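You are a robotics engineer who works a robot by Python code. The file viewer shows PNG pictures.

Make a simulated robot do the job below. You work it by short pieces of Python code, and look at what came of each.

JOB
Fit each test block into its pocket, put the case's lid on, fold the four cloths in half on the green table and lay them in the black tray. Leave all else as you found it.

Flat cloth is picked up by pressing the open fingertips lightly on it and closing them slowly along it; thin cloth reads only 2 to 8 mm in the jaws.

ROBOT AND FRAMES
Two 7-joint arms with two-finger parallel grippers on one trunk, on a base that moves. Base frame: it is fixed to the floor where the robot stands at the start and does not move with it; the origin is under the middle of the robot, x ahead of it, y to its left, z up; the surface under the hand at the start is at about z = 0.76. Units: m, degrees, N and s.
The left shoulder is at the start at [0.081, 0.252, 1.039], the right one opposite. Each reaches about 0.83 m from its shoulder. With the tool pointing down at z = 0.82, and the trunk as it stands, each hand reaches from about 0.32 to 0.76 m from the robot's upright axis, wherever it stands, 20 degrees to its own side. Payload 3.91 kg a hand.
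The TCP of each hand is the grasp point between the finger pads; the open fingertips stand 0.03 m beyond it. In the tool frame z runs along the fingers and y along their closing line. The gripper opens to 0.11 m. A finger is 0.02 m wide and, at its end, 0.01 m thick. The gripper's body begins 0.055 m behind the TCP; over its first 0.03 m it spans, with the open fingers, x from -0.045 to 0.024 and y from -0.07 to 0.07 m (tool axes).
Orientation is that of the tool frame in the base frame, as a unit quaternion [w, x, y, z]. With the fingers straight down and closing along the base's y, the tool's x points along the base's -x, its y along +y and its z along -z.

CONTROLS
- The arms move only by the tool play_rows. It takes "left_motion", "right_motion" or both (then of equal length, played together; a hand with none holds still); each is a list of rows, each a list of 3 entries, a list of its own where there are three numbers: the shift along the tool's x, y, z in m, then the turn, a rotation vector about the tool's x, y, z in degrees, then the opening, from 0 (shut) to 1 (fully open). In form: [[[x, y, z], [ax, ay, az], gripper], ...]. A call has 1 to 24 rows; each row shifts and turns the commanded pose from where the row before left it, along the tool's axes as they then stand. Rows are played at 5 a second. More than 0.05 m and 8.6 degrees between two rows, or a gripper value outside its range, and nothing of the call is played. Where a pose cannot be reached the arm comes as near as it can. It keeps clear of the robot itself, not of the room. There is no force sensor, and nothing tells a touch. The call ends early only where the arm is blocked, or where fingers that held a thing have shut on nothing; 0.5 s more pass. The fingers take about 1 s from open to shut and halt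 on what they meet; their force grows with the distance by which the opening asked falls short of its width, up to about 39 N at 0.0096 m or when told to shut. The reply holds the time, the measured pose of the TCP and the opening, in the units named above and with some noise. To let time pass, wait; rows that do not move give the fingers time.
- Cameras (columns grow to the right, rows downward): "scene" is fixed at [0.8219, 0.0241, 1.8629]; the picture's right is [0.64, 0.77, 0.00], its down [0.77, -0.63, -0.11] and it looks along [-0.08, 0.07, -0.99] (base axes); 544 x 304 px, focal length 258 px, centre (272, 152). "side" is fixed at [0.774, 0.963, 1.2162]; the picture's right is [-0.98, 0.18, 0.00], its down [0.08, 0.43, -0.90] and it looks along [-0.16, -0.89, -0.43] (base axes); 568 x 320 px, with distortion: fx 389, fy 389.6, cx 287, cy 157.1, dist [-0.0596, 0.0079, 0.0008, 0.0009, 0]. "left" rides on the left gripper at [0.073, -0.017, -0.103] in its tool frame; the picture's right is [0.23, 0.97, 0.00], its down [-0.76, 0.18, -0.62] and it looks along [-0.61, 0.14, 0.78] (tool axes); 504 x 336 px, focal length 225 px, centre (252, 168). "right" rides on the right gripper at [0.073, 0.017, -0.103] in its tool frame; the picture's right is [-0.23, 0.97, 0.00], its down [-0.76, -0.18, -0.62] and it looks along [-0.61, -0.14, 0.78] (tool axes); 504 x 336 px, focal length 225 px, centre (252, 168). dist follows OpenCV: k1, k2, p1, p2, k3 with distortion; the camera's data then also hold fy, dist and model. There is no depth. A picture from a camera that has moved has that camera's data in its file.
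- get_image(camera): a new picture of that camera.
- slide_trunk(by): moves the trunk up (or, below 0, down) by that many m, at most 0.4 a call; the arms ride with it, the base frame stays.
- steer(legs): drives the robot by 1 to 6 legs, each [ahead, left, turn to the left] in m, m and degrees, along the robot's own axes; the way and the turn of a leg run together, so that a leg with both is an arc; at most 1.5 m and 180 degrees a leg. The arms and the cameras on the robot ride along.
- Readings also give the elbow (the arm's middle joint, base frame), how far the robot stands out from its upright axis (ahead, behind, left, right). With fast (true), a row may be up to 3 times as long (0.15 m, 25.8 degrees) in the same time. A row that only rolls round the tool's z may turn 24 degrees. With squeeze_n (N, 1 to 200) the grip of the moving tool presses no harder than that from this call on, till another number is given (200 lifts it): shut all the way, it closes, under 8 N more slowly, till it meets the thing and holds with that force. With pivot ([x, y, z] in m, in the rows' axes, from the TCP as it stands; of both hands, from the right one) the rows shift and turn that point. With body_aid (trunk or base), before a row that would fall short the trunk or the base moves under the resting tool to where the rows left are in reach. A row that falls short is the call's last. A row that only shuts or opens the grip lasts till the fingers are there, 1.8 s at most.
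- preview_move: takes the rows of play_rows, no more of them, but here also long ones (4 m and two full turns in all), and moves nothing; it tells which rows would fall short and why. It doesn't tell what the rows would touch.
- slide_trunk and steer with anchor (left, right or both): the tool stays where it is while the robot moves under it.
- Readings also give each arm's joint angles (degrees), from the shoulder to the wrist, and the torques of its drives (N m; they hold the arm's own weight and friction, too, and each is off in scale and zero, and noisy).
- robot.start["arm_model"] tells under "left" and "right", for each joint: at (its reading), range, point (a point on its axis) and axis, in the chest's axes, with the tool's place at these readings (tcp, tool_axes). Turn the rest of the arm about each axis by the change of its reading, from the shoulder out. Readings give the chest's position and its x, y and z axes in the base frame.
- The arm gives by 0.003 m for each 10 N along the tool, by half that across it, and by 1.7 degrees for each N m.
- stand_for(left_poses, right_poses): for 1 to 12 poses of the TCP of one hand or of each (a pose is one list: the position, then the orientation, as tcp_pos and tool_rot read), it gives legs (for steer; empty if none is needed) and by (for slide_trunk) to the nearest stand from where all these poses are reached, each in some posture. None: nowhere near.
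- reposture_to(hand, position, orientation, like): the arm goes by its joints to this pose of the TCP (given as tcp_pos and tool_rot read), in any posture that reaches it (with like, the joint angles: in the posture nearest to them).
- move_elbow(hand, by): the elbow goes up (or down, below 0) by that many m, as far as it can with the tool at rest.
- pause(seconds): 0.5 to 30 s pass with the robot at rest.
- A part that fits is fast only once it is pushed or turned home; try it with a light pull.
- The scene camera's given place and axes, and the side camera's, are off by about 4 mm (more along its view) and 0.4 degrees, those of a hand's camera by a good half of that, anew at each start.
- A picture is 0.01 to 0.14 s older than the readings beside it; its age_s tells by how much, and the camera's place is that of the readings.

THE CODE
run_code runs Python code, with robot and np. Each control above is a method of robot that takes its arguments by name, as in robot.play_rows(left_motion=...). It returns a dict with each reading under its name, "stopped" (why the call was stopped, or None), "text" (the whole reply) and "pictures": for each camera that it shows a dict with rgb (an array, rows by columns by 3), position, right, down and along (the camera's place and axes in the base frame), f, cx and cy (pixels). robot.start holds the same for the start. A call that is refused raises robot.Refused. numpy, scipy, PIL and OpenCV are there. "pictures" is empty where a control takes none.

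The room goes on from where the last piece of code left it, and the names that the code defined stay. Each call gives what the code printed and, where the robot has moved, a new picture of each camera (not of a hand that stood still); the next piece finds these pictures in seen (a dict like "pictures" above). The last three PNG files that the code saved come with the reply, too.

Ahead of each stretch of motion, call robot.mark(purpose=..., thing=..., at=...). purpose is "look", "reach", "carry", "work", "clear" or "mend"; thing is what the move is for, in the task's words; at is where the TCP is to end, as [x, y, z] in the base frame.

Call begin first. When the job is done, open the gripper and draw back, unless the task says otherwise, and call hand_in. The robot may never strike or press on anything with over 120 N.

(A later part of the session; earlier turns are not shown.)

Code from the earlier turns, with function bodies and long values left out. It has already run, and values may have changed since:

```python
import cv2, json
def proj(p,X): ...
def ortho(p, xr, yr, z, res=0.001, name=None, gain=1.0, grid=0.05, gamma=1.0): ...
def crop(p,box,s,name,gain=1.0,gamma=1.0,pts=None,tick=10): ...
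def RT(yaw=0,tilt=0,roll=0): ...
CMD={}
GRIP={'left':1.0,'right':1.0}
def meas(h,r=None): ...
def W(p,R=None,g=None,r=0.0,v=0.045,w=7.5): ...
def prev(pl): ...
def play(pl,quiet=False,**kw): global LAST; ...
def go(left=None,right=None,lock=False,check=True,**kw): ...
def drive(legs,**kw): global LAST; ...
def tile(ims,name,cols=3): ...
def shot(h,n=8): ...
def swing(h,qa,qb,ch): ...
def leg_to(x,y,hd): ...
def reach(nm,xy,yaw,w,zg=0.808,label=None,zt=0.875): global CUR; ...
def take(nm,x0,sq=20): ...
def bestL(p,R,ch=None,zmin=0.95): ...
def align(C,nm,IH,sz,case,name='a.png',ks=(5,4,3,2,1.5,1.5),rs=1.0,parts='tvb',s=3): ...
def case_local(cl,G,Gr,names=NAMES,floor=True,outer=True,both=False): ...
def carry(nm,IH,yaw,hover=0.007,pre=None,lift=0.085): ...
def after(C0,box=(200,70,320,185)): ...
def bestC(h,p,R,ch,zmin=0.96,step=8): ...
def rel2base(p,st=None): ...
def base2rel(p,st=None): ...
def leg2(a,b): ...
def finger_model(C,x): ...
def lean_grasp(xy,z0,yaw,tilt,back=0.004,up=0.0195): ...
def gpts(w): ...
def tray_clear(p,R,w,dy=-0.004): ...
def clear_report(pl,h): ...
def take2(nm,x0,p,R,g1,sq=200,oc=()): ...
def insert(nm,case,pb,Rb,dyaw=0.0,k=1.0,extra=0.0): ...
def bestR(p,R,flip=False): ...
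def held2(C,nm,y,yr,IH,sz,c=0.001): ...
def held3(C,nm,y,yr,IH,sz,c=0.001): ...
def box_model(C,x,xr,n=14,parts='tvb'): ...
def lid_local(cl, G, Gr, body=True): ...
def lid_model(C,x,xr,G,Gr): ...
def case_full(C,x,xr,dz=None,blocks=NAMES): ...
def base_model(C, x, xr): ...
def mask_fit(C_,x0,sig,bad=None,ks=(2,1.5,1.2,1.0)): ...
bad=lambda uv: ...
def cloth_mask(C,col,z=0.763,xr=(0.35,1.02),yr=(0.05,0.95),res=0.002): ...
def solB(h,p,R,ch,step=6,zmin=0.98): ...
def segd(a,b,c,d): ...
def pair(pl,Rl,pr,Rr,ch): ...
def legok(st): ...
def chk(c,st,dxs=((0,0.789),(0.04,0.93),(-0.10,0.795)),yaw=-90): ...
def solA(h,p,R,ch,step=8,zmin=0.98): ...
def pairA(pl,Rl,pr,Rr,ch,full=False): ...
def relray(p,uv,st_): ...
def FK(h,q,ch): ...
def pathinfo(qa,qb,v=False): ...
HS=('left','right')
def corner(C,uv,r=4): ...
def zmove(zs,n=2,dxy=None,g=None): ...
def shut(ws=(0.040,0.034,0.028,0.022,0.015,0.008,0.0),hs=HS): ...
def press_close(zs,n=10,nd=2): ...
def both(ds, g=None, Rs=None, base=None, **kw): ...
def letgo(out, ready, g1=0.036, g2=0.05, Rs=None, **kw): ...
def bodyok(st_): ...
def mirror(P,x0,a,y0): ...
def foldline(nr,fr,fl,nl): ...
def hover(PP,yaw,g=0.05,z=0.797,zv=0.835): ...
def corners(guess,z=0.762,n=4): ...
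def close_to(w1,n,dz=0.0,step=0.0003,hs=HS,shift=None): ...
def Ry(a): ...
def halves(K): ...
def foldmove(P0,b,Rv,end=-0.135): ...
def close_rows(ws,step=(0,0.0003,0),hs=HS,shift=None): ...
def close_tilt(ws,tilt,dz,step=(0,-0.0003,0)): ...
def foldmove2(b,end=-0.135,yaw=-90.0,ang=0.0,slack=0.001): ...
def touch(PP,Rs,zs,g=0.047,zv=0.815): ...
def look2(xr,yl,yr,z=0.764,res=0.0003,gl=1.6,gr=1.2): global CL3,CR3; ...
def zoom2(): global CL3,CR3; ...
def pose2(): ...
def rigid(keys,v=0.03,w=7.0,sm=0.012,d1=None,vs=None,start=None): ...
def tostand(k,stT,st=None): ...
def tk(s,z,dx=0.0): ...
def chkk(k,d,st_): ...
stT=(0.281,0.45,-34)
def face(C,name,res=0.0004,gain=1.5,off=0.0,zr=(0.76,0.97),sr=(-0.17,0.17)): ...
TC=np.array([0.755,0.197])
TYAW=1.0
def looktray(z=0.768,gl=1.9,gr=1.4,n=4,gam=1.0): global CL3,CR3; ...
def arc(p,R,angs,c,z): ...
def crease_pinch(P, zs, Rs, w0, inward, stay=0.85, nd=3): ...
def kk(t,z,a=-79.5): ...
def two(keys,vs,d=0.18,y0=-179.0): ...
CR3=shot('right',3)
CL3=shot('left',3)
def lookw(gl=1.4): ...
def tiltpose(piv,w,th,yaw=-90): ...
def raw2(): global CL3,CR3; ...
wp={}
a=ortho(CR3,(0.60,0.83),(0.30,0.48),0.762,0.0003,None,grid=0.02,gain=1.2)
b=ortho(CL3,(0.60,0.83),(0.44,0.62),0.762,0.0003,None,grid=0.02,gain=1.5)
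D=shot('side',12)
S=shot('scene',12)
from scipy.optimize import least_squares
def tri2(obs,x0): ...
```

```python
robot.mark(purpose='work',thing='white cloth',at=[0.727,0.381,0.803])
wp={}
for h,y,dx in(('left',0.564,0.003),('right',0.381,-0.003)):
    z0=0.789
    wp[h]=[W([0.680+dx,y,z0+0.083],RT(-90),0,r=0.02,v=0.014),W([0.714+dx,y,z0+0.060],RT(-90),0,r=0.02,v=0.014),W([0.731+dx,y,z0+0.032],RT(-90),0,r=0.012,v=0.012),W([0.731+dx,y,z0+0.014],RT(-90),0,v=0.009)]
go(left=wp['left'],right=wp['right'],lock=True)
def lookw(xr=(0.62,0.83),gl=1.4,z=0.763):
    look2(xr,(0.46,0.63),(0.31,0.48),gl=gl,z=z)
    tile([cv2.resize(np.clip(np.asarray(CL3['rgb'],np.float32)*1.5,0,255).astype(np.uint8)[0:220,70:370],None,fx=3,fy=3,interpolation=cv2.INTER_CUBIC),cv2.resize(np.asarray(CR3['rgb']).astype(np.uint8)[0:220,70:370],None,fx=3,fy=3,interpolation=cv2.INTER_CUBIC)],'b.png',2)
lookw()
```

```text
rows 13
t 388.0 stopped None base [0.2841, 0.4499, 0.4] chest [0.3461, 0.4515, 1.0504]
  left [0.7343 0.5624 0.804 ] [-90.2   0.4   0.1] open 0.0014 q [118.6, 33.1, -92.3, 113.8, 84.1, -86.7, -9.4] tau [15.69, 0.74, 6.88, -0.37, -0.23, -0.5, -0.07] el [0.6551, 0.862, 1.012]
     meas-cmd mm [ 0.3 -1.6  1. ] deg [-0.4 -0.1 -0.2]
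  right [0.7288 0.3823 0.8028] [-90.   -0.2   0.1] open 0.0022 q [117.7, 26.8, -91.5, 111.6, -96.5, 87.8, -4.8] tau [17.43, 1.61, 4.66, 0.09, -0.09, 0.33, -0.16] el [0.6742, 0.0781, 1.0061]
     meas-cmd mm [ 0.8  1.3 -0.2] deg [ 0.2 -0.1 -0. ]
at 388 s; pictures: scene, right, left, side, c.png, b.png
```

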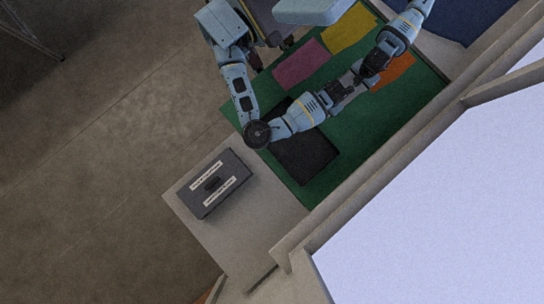

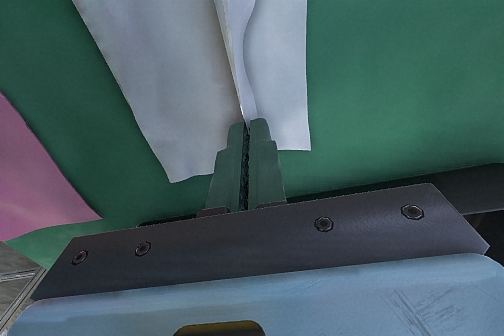

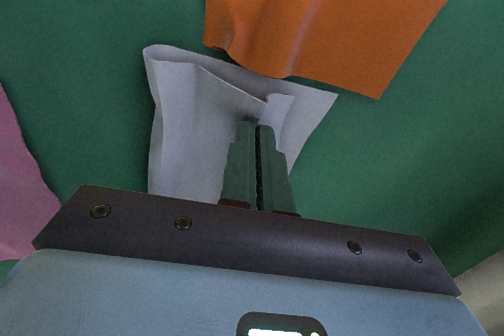

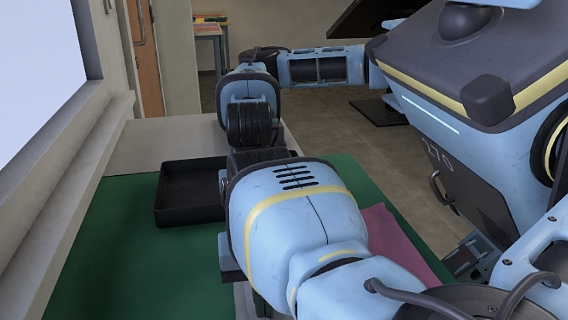

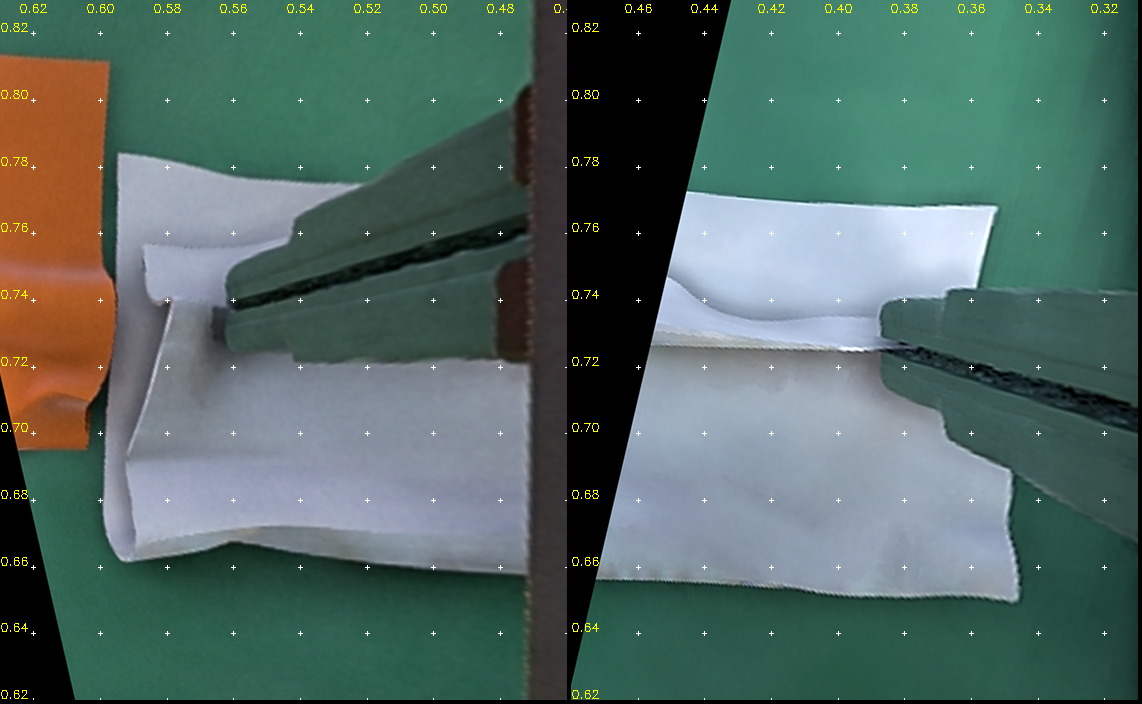

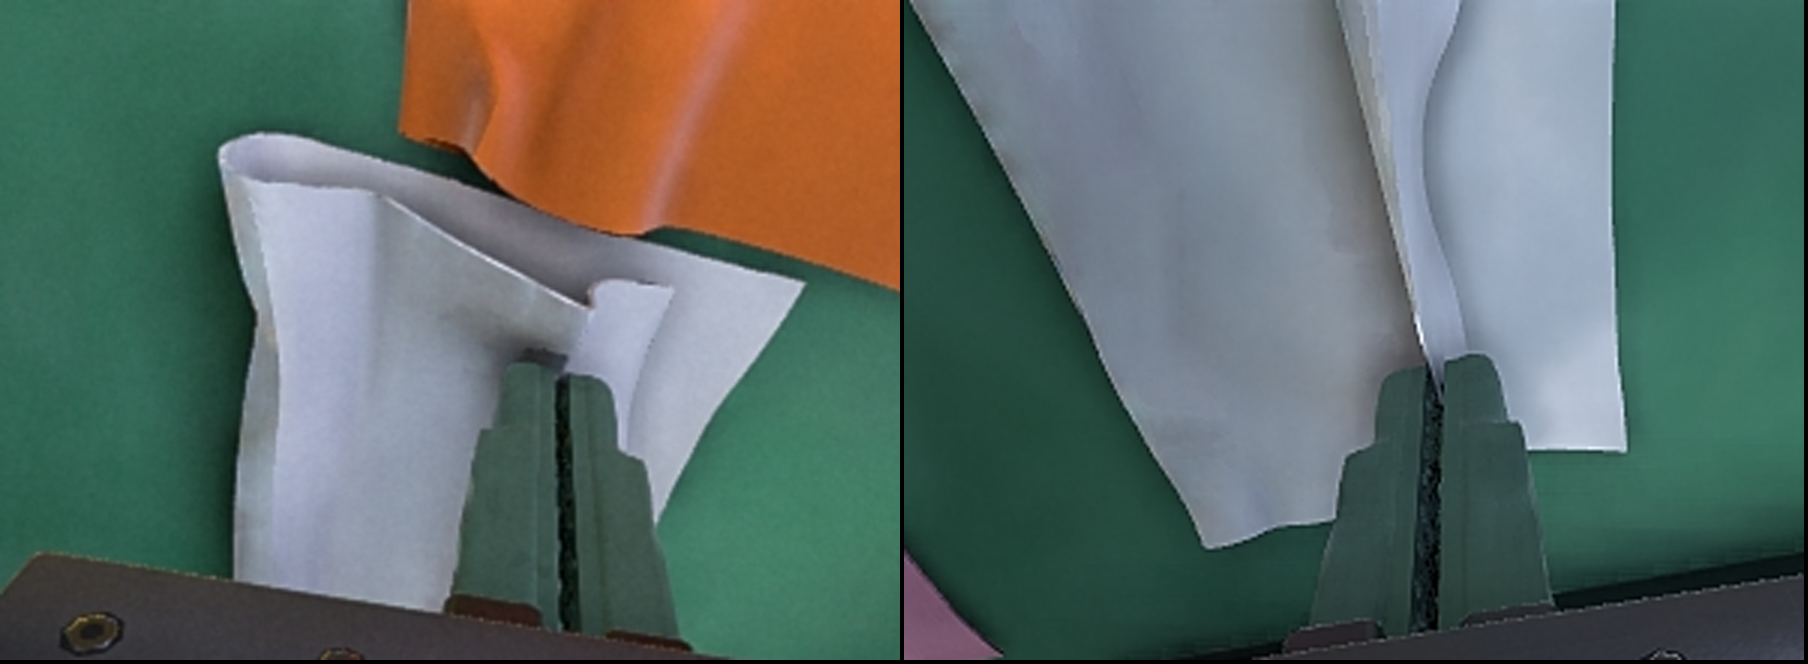

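```python
robot.mark(purpose='work',thing='white cloth',at=[0.744,0.381,0.788])
XG={'left':0.734,'right':0.726}; WF={'left':0.026,'right':0.035}; ZP={'left':0.788,'right':0.7885}; TF={'left':1.0,'right':0.6}
pl={}
for h in HS:
    p,R=CMD[h]; q=np.array([XG[h],p[1],ZP[h]]); R2=Ry(TF[h])@RT(-90)
    rows=[(p+(q-p)*0.55,R2,0.0),(p+(q-p)*0.9,R2,0.0),(q,R2,0.0)]
    for f in(0.25,0.45,0.65,0.85,1.0):
        w=WF[h]*f; rows.append((q+[(w-0.002)/2+0.0015*f,0,0],R2,w/0.11))
    pl[h]=rows
print(prev(pl)); play(pl); lookw()
```

```text
every row is in reach
rows 8
t 390.1 stopped None base [0.2841, 0.4499, 0.4] chest [0.3451, 0.4515, 1.0505]
  left [0.7464 0.5633 0.7903] [-90.2   0.2  -1.1] open 0.0256 q [117.1, 32.2, -92.6, 109.7, 83.9, -86.1, -12.6] tau [15.69, -0.22, 6.86, -0.09, -0.35, 0.12, -0.1] el [0.656, 0.857, 1.004]
     meas-cmd mm [-1.1 -0.7  2.3] deg [-0.2  0.1 -0.2]
  right [0.7433 0.3825 0.791 ] [-89.9  -0.   -0.6] open 0.0348 q [116.4, 25.9, -91.8, 107.4, -97.0, 87.3, -8.0] tau [15.81, 0.17, 3.58, -1.48, -0.49, -0.14, -0.16] el [0.675, 0.083, 0.9991]
     meas-cmd mm [-0.7  1.5  2.5] deg [0.  0.  0.1]
at 390 s; pictures: scene, right, left, side, c.png, b.png
```

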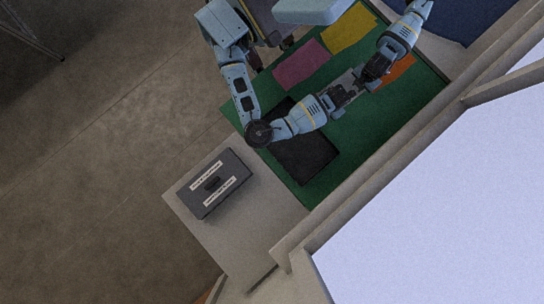

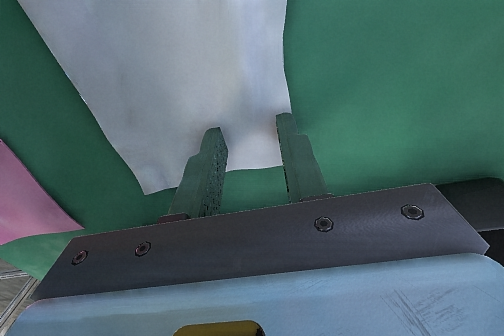

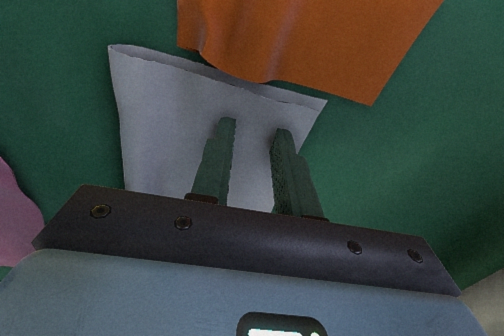

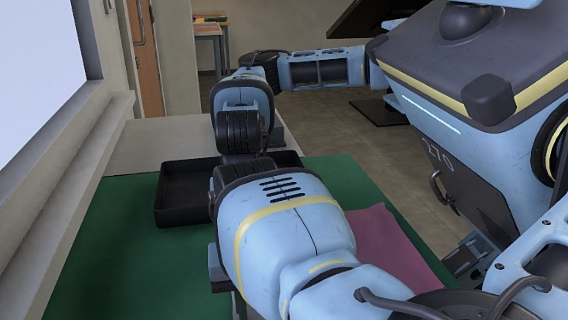

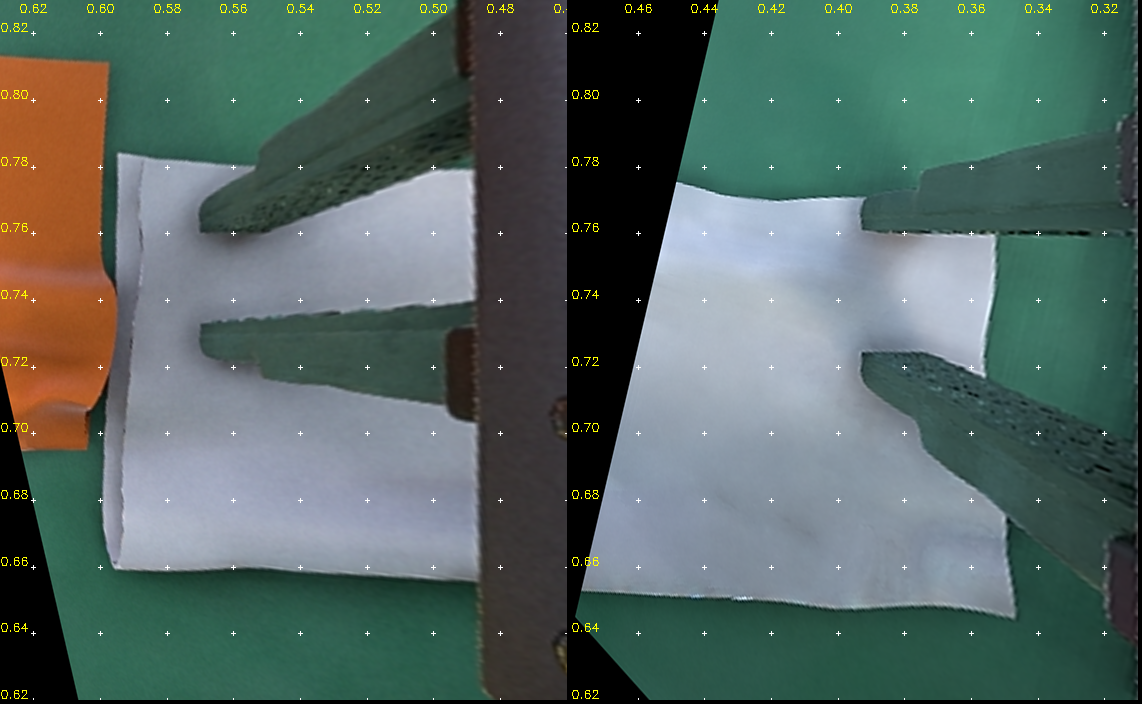

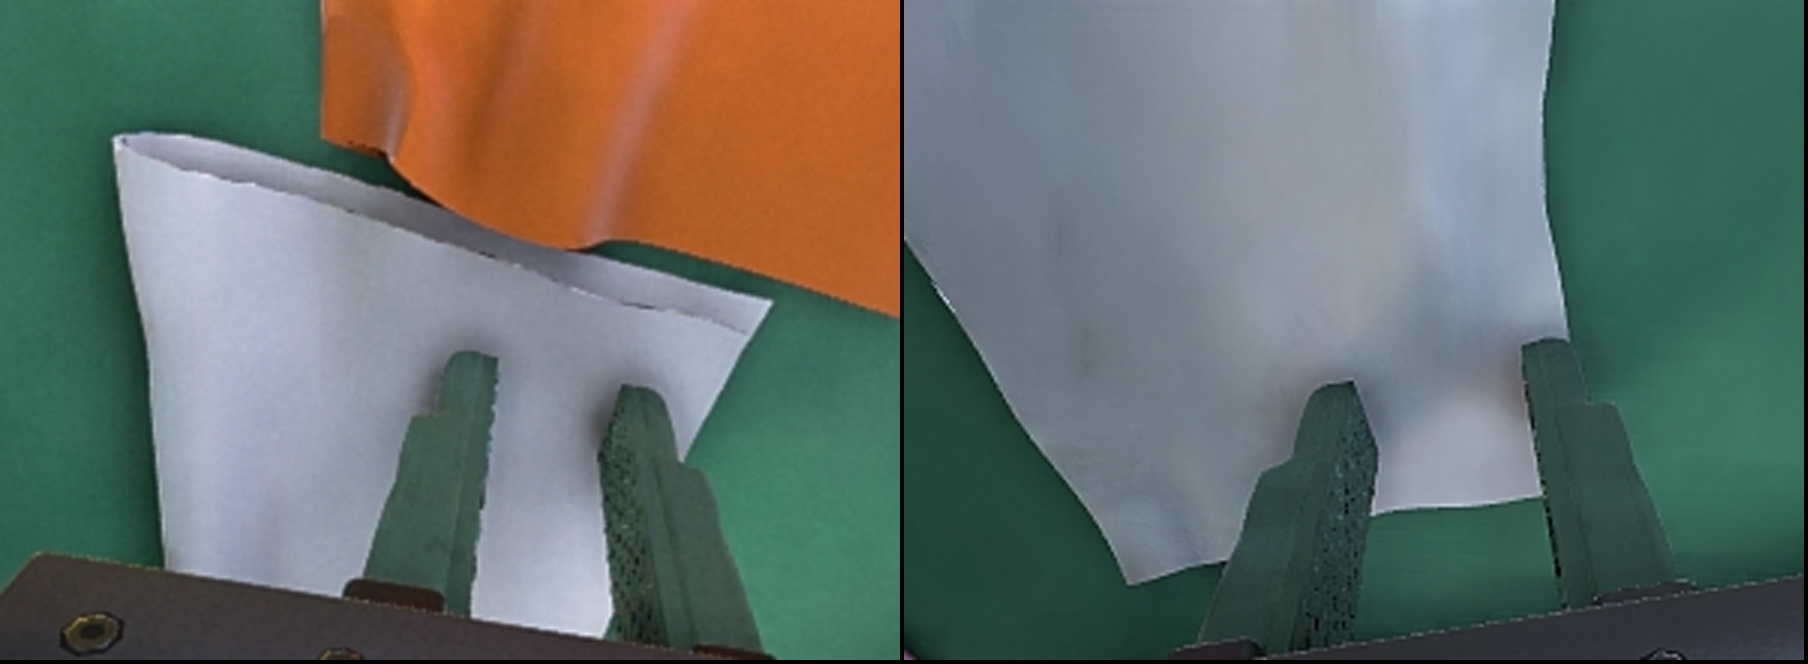

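```python
robot.mark(purpose='clear',thing='white cloth',at=[0.70,0.383,0.83])
wp={}
for h,x,y in(('left',0.658,0.562),('right',0.646,0.383)):
    p,R=CMD[h]
    wp[h]=[W(p+[0,0,0.036],R,GRIP[h],r=0.018,v=0.016),W([x+0.008,y,0.826],RT(-93),0.032/0.11,r=0.012,v=0.028),W([x,y,0.812],RT(-93),0.032/0.11,v=0.014)]
go(left=wp['left'],right=wp['right'],lock=True)
lookw((0.60,0.81))
import linecache
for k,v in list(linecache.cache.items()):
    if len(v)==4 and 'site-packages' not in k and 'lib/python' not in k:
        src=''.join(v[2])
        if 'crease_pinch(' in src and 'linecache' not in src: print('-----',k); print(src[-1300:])
```

```text
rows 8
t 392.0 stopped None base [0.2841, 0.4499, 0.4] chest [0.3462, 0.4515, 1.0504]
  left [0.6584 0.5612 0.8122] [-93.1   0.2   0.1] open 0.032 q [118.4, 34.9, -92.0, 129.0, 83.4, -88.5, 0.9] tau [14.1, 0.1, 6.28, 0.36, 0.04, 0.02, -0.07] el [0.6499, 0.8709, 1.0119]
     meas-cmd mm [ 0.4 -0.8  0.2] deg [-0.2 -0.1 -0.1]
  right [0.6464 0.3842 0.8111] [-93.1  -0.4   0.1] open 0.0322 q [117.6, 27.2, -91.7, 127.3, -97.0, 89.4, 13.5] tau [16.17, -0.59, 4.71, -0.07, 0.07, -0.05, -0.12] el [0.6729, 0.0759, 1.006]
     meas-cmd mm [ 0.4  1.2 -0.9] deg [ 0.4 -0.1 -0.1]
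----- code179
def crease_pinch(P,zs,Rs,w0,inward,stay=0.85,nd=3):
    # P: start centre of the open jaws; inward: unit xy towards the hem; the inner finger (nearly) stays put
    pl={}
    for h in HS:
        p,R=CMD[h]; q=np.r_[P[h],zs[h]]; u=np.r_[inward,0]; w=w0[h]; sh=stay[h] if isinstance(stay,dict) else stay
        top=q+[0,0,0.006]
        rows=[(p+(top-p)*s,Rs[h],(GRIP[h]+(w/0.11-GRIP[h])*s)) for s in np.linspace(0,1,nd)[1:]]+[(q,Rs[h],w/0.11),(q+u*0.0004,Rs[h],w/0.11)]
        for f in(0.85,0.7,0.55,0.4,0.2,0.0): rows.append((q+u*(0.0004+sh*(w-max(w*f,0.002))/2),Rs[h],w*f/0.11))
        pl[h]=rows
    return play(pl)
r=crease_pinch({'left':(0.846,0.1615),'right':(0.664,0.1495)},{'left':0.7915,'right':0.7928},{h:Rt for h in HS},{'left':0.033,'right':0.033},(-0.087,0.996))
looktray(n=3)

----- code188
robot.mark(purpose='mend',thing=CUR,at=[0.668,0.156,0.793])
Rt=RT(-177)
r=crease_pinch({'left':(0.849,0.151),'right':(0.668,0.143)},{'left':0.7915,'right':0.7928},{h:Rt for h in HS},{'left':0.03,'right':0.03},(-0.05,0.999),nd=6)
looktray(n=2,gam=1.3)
at 392 s; pictures: scene, right, left, side, c.png, b.png
```

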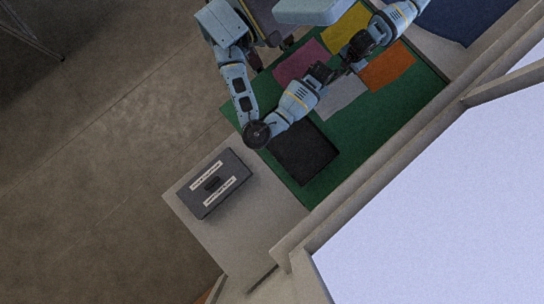

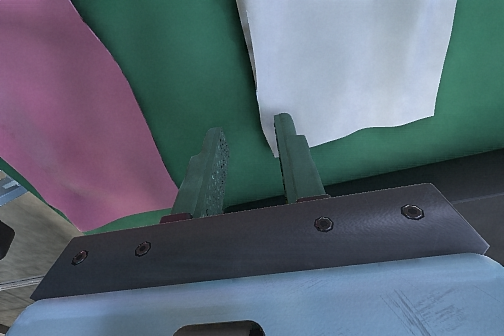

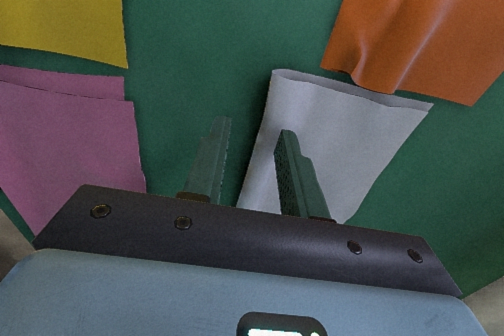

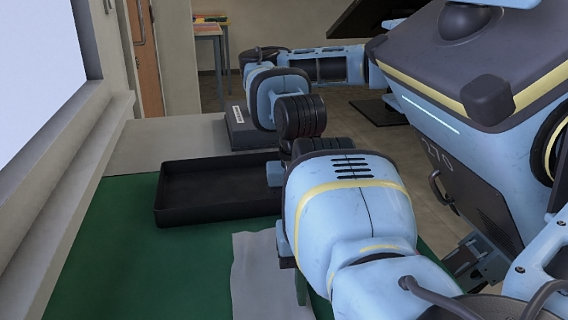

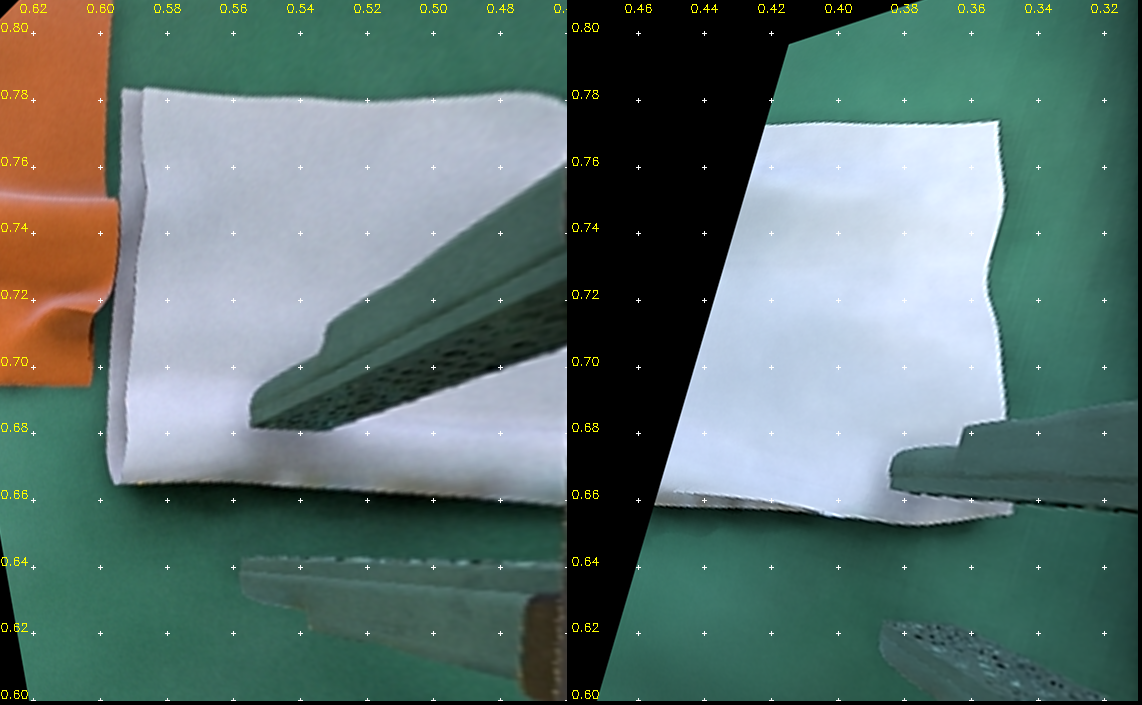

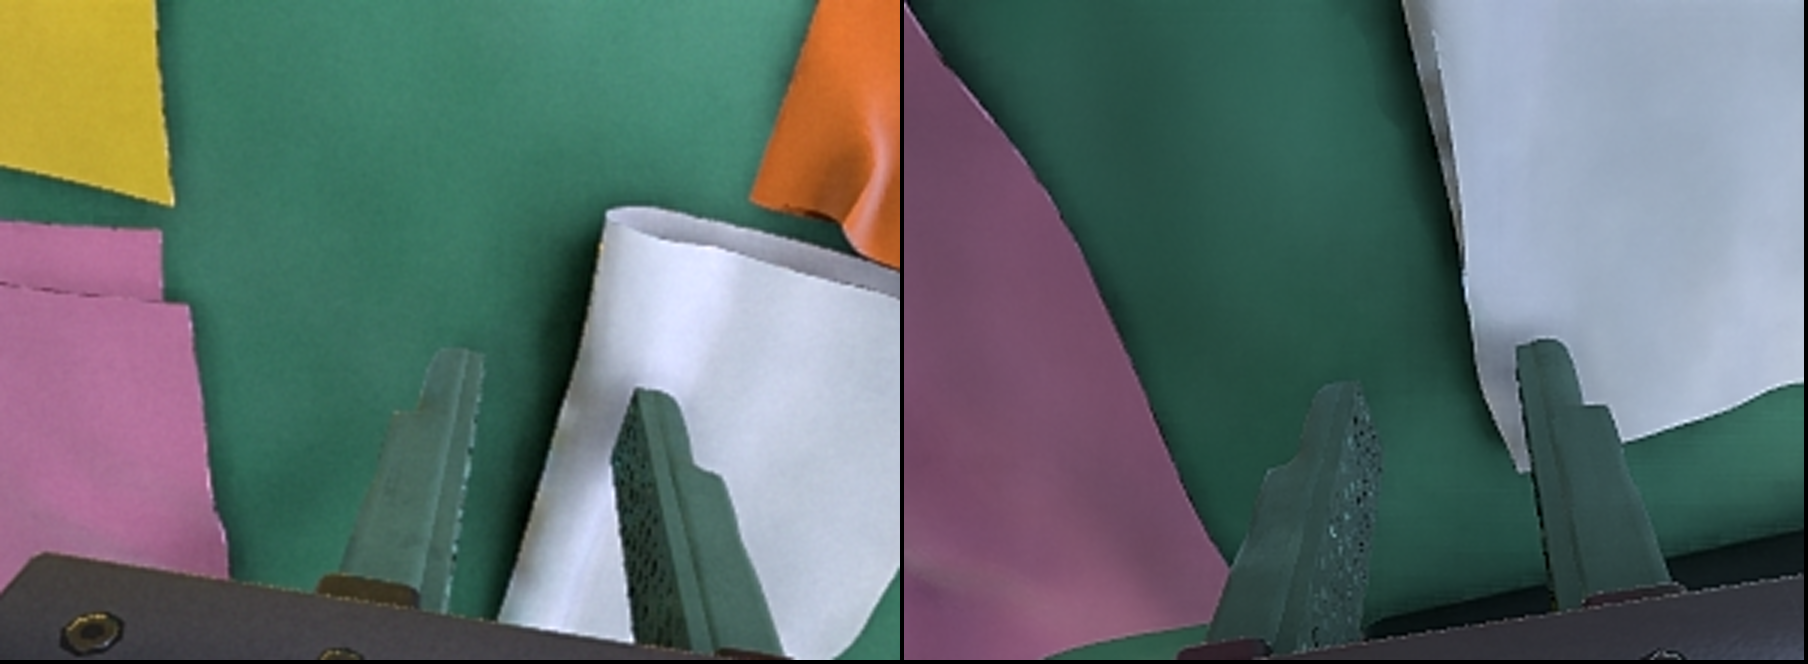

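```python
print(stT,TC,TYAW)
robot.mark(purpose='reach',thing='white cloth',at=[0.668,0.384,0.788])
Rs={'left':Ry(-0.3)@RT(-93),'right':Ry(-0.7)@RT(-93)}
r=crease_pinch({'left':(0.6645,0.5625),'right':(0.6545,0.383)},{'left':0.7868,'right':0.7878},Rs,{'left':0.031,'right':0.031},(0.9986,-0.052),stay=1.0,nd=3)
lookw((0.60,0.81))
```

```text
(0.281, 0.45, -34) [0.755 0.197] 1.0
rows 10
t 394.3 stopped None base [0.2841, 0.4499, 0.4] chest [0.3446, 0.4518, 1.0508]
  left [0.6773 0.561  0.7895] [-93.1   0.5   0.3] open 0.002 q [116.7, 34.5, -94.4, 124.6, 80.4, -85.9, -2.9] tau [14.26, 0.22, 5.78, -0.96, -0.79, -0.03, -0.05] el [0.6491, 0.8691, 1.0029]
     meas-cmd mm [-2.1 -0.7  2.7] deg [-0.5 -0.  -0.1]
  right [0.6668 0.385  0.7907] [-92.8  -0.3   0.4] open 0.0076 q [115.7, 27.2, -93.3, 122.9, -100.0, 87.8, 9.0] tau [14.58, 3.15, 2.76, -2.16, -1.05, 0.29, -0.21] el [0.6709, 0.0761, 0.9962]
     meas-cmd mm [-2.6  2.8  2.9] deg [0.2 0.3 0.2]
at 394 s; pictures: scene, right, left, side, c.png, b.png
```

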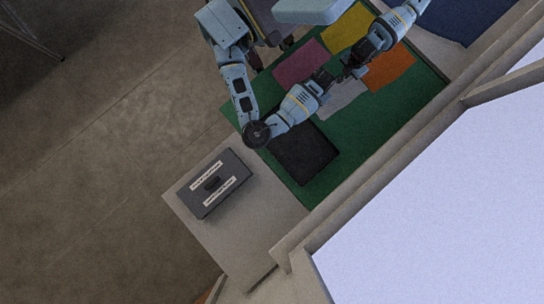

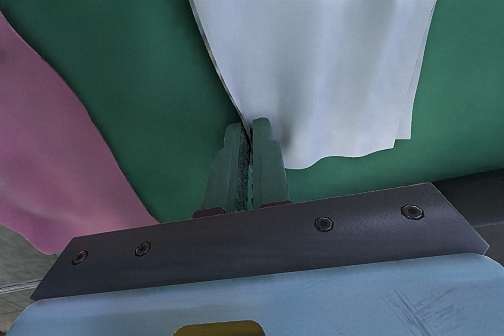

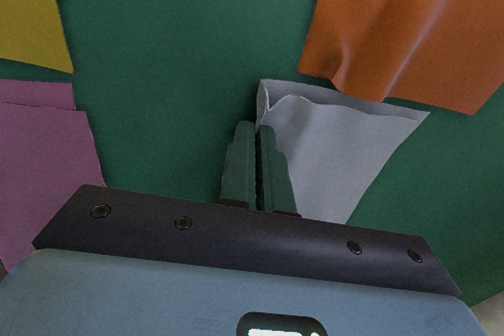

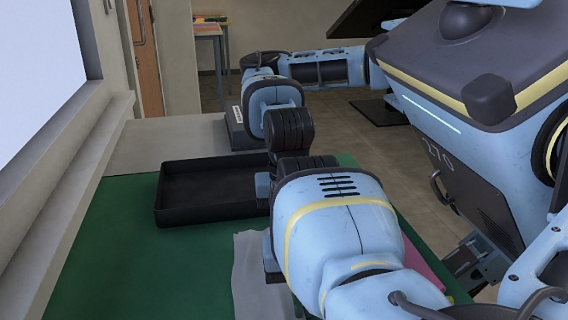

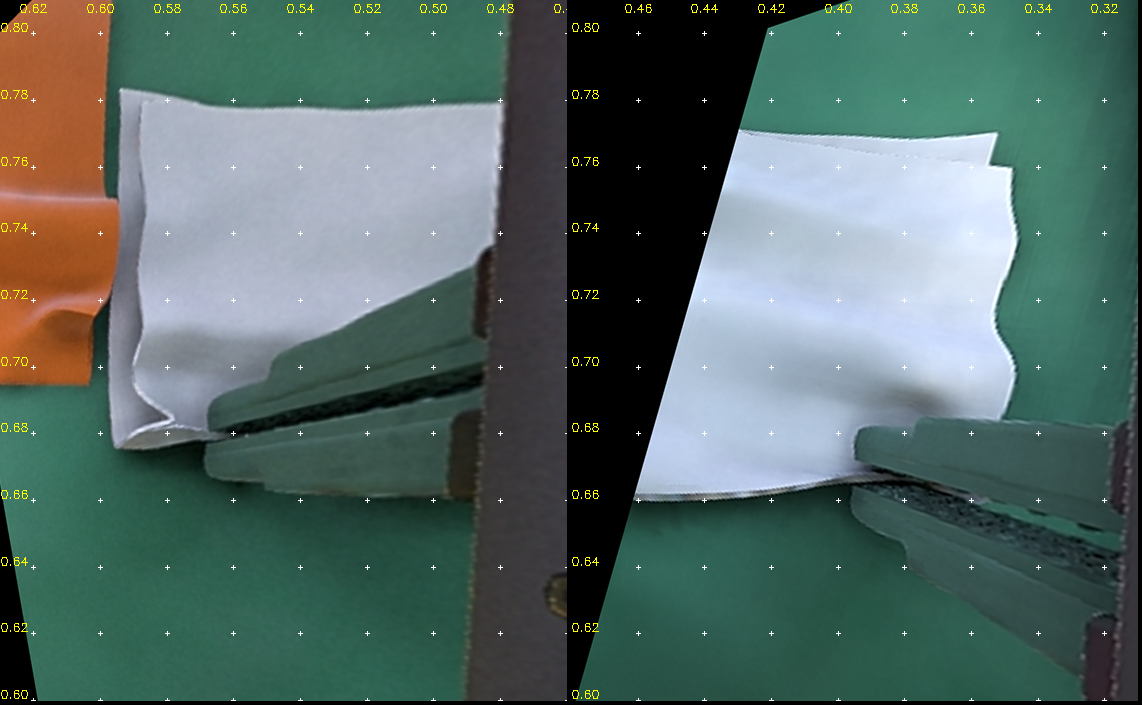

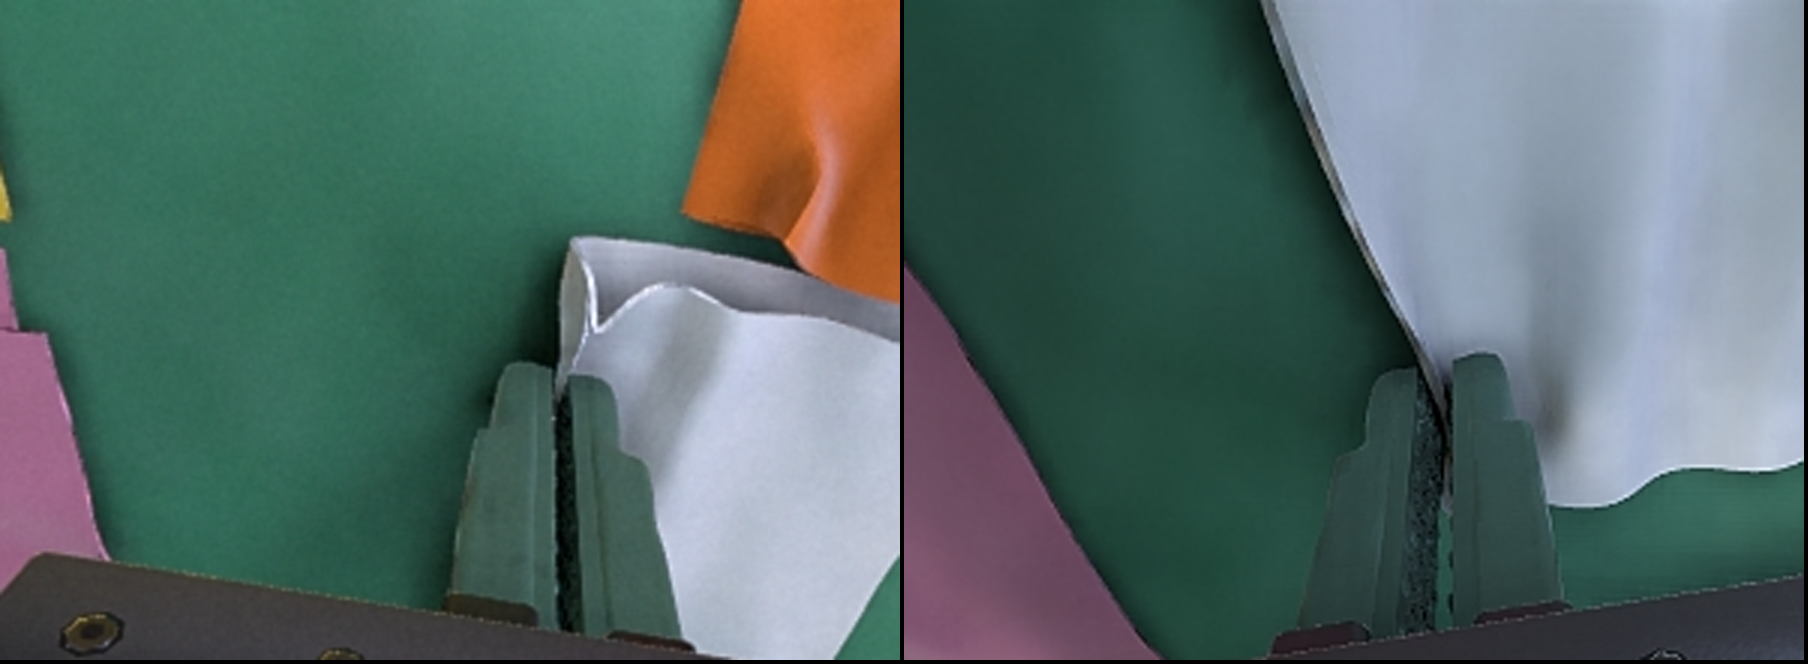

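```python
r=robot.get_image(camera='right'); print(r['text'][:600])
CR3=shot('right',16)
crop(CR3,(205,85,305,215),9,'b.png',gain=1.5)
```

```text
taken
at 394 s; pictures: b.png
```

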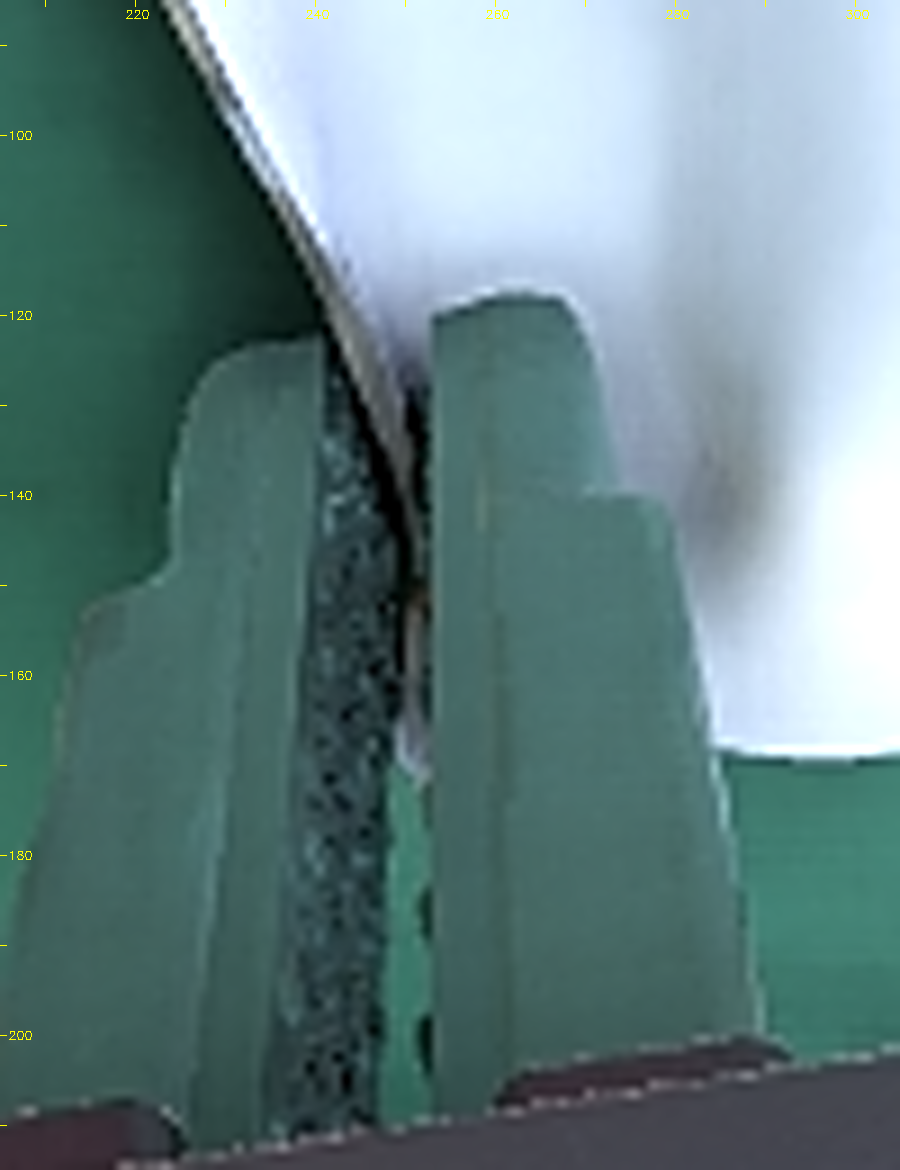

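```python
robot.mark(purpose='carry',thing='white cloth',at=[0.672,0.382,0.815])
wp={}
for h in HS:
    p=meas(h)[0]; c=CMD[h][0]
    wp[h]=[W([p[0]+0.0005,c[1],0.7925],RT(-93),0,r=0.002,v=0.003),W([p[0]+0.004,c[1]-0.002,0.815],RT(-93),0,v=0.012)]
go(left=wp['left'],right=wp['right'],lock=True)
lookw((0.60,0.81))
```

```text
rows 6
t 396.3 stopped None base [0.2841, 0.4499, 0.4] chest [0.3462, 0.4515, 1.0509]
  left [0.6818 0.5588 0.8158] [-93.1   0.2   0.1] open 0.002 q [119.1, 34.1, -91.7, 124.3, 84.5, -88.3, -3.0] tau [14.91, -0.68, 6.96, 0.05, 0.03, -0.07, -0.05] el [0.6521, 0.8669, 1.016]
     meas-cmd mm [ 0.5 -0.9  0.8] deg [-0.2 -0.1 -0.1]
  right [0.6707 0.3817 0.8143] [-93.2  -0.1   0.2] open 0.002 q [117.8, 27.7, -90.8, 123.3, -96.4, 89.9, 9.1] tau [15.95, -0.73, 4.21, -0.3, -0.04, 0.01, -0.11] el [0.672, 0.073, 1.0079]
     meas-cmd mm [-0.1  1.5 -0.7] deg [ 0.1 -0.2 -0.2]
at 396 s; pictures: scene, right, left, side, c.png, b.png
```

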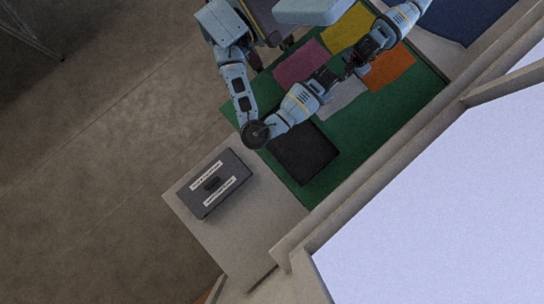

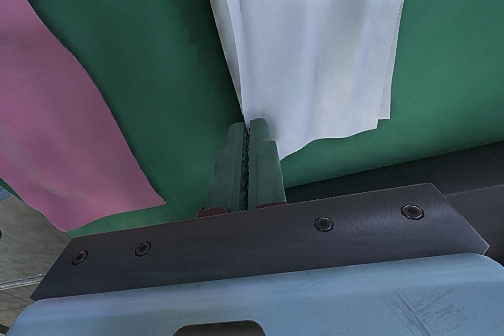

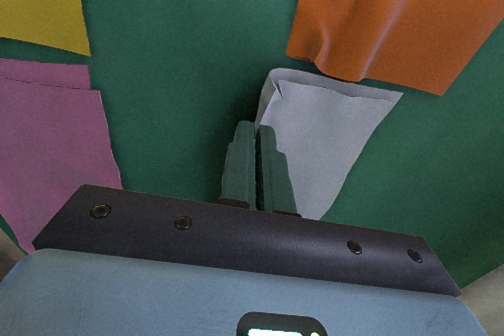

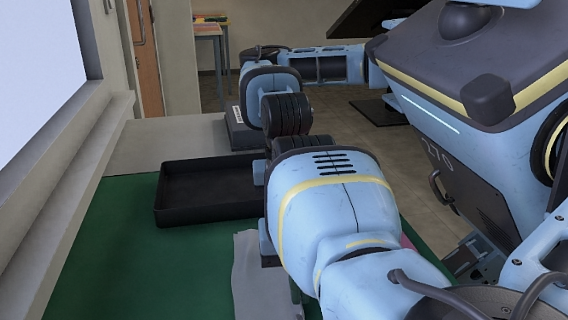

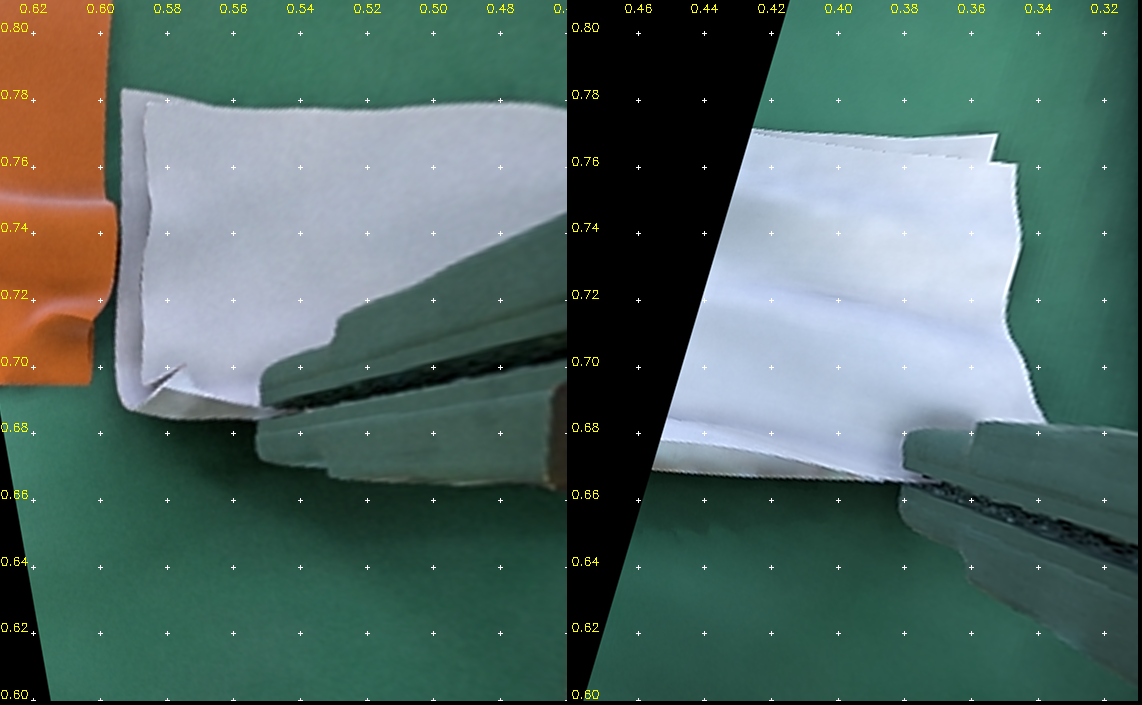

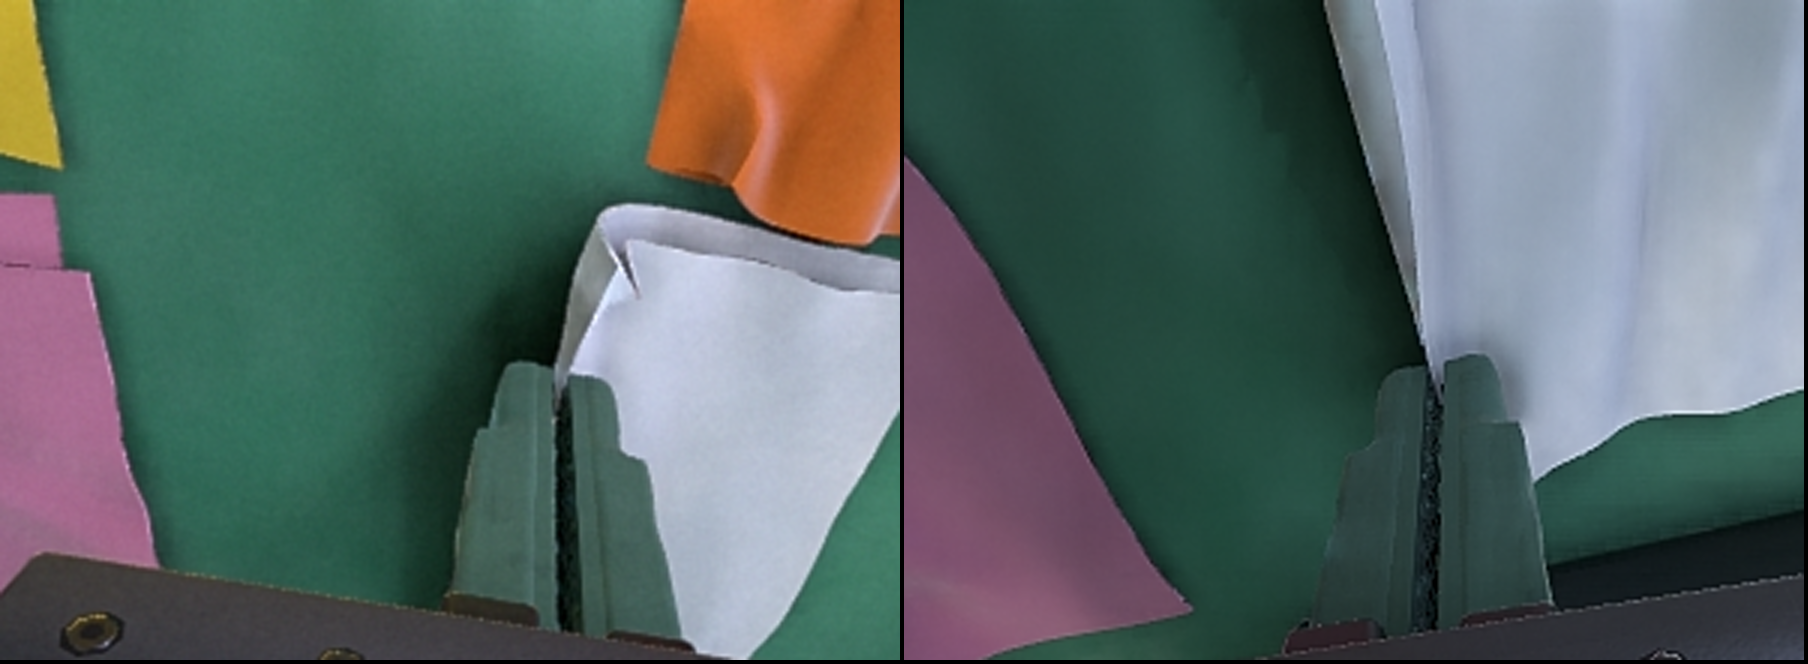

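```python
k0,d0=pose2(); print(k0,d0)
kT=tk(0.072,0.962)
k3=tostand(kT,stT); print(k3)
pl=rigid([(k0[0]+0.022,k0[1]-0.005,0.85,k0[3]),(k0[0]+0.07,k0[1]-0.003,0.915,k0[3]-2),k3],vs=[.016,.022,.03],d1=d0-0.001)
t=prev(pl); print(t, len(pl['left']))
for k in [kT,tk(0.082,0.915),tk(-0.045,0.799),tk(-0.066,0.81)]: print(chkk(k,d0,stT))
if 'every row is in reach' in t:
    robot.mark(purpose='carry',thing='white cloth',at=[kT[0],kT[1],kT[2]])
    play(pl)
    print(leg_to(*stT))
    drive([leg_to(*stT)])
    D=shot('side'); crop(D,(120,60,340,260),5,'a.png',gain=1.4); raw2()
```

```text
[ 0.6761  0.47    0.815  -3.3477] 0.17980684080423642
(np.float64(0.7764322056417483), np.float64(0.5676298458514679), np.float64(0.962), -54.6)
every row is in reach 16
(24, 26, np.float64(0.179))
(27, 26, np.float64(0.179))
(33, 39, np.float64(0.176))
(28, 38, np.float64(0.175))
rows 16
t 400.0 stopped None base [0.2841, 0.4499, 0.4] chest [0.3462, 0.4515, 1.051]
  left [0.8489 0.6201 0.9623] [-144.3   -0.     0.6] open 0.002 q [130.6, 31.5, -81.2, 87.0, 95.4, -102.2, -87.9] tau [19.43, -0.01, 7.74, -0.55, -0.08, -0.03, -0.04] el [0.6572, 0.854, 1.0812]
     meas-cmd mm [-0.4  0.7  0.3] deg [-0.5 -0.4 -0. ]
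  right [0.7037 0.5166 0.9613] [-144.3   -0.3   -0. ] open 0.002 q [135.5, 3.5, -83.5, 94.9, -77.6, 95.9, 57.2] tau [17.96, 2.03, 5.02, -1.46, -0.02, 0.02, -0.06] el [0.6901, 0.2101, 1.1121]
     meas-cmd mm [ 0.1  0.8 -0.7] deg [ 0.2 -0.2 -0. ]
[-0.0030420792085557413, -0.000812413945771972, -34.4]
t 402.2 stopped None base [0.2772, 0.4525, -33.9] chest [0.3329, 0.4151, 1.0508]
  left [0.8439 0.2722 0.9615] [-178.2    0.2    0.3] open 0.002 q [130.6, 31.4, -81.2, 86.8, 95.6, -102.3, -87.9] tau [18.88, 0.09, 7.58, -0.36, -0.23, 0.08, -0.09] el [0.8158, 0.5731, 1.0812]
     meas-cmd mm [0. 0. 0.] deg [0. 0. 0.]
  right [0.6654 0.2684 0.9615] [-178.3   -0.2    0. ] open 0.002 q [135.5, 3.5, -83.4, 94.9, -77.6, 96.0, 57.1] tau [18.01, 1.2, 4.86, -1.83, 0.14, 0.11, -0.04] el [0.4818, 0.0231, 1.112]
     meas-cmd mm [0. 0. 0.] deg [0. 0. 0.]
at 403 s; pictures: scene, right, left, side, a.png, b.png
```

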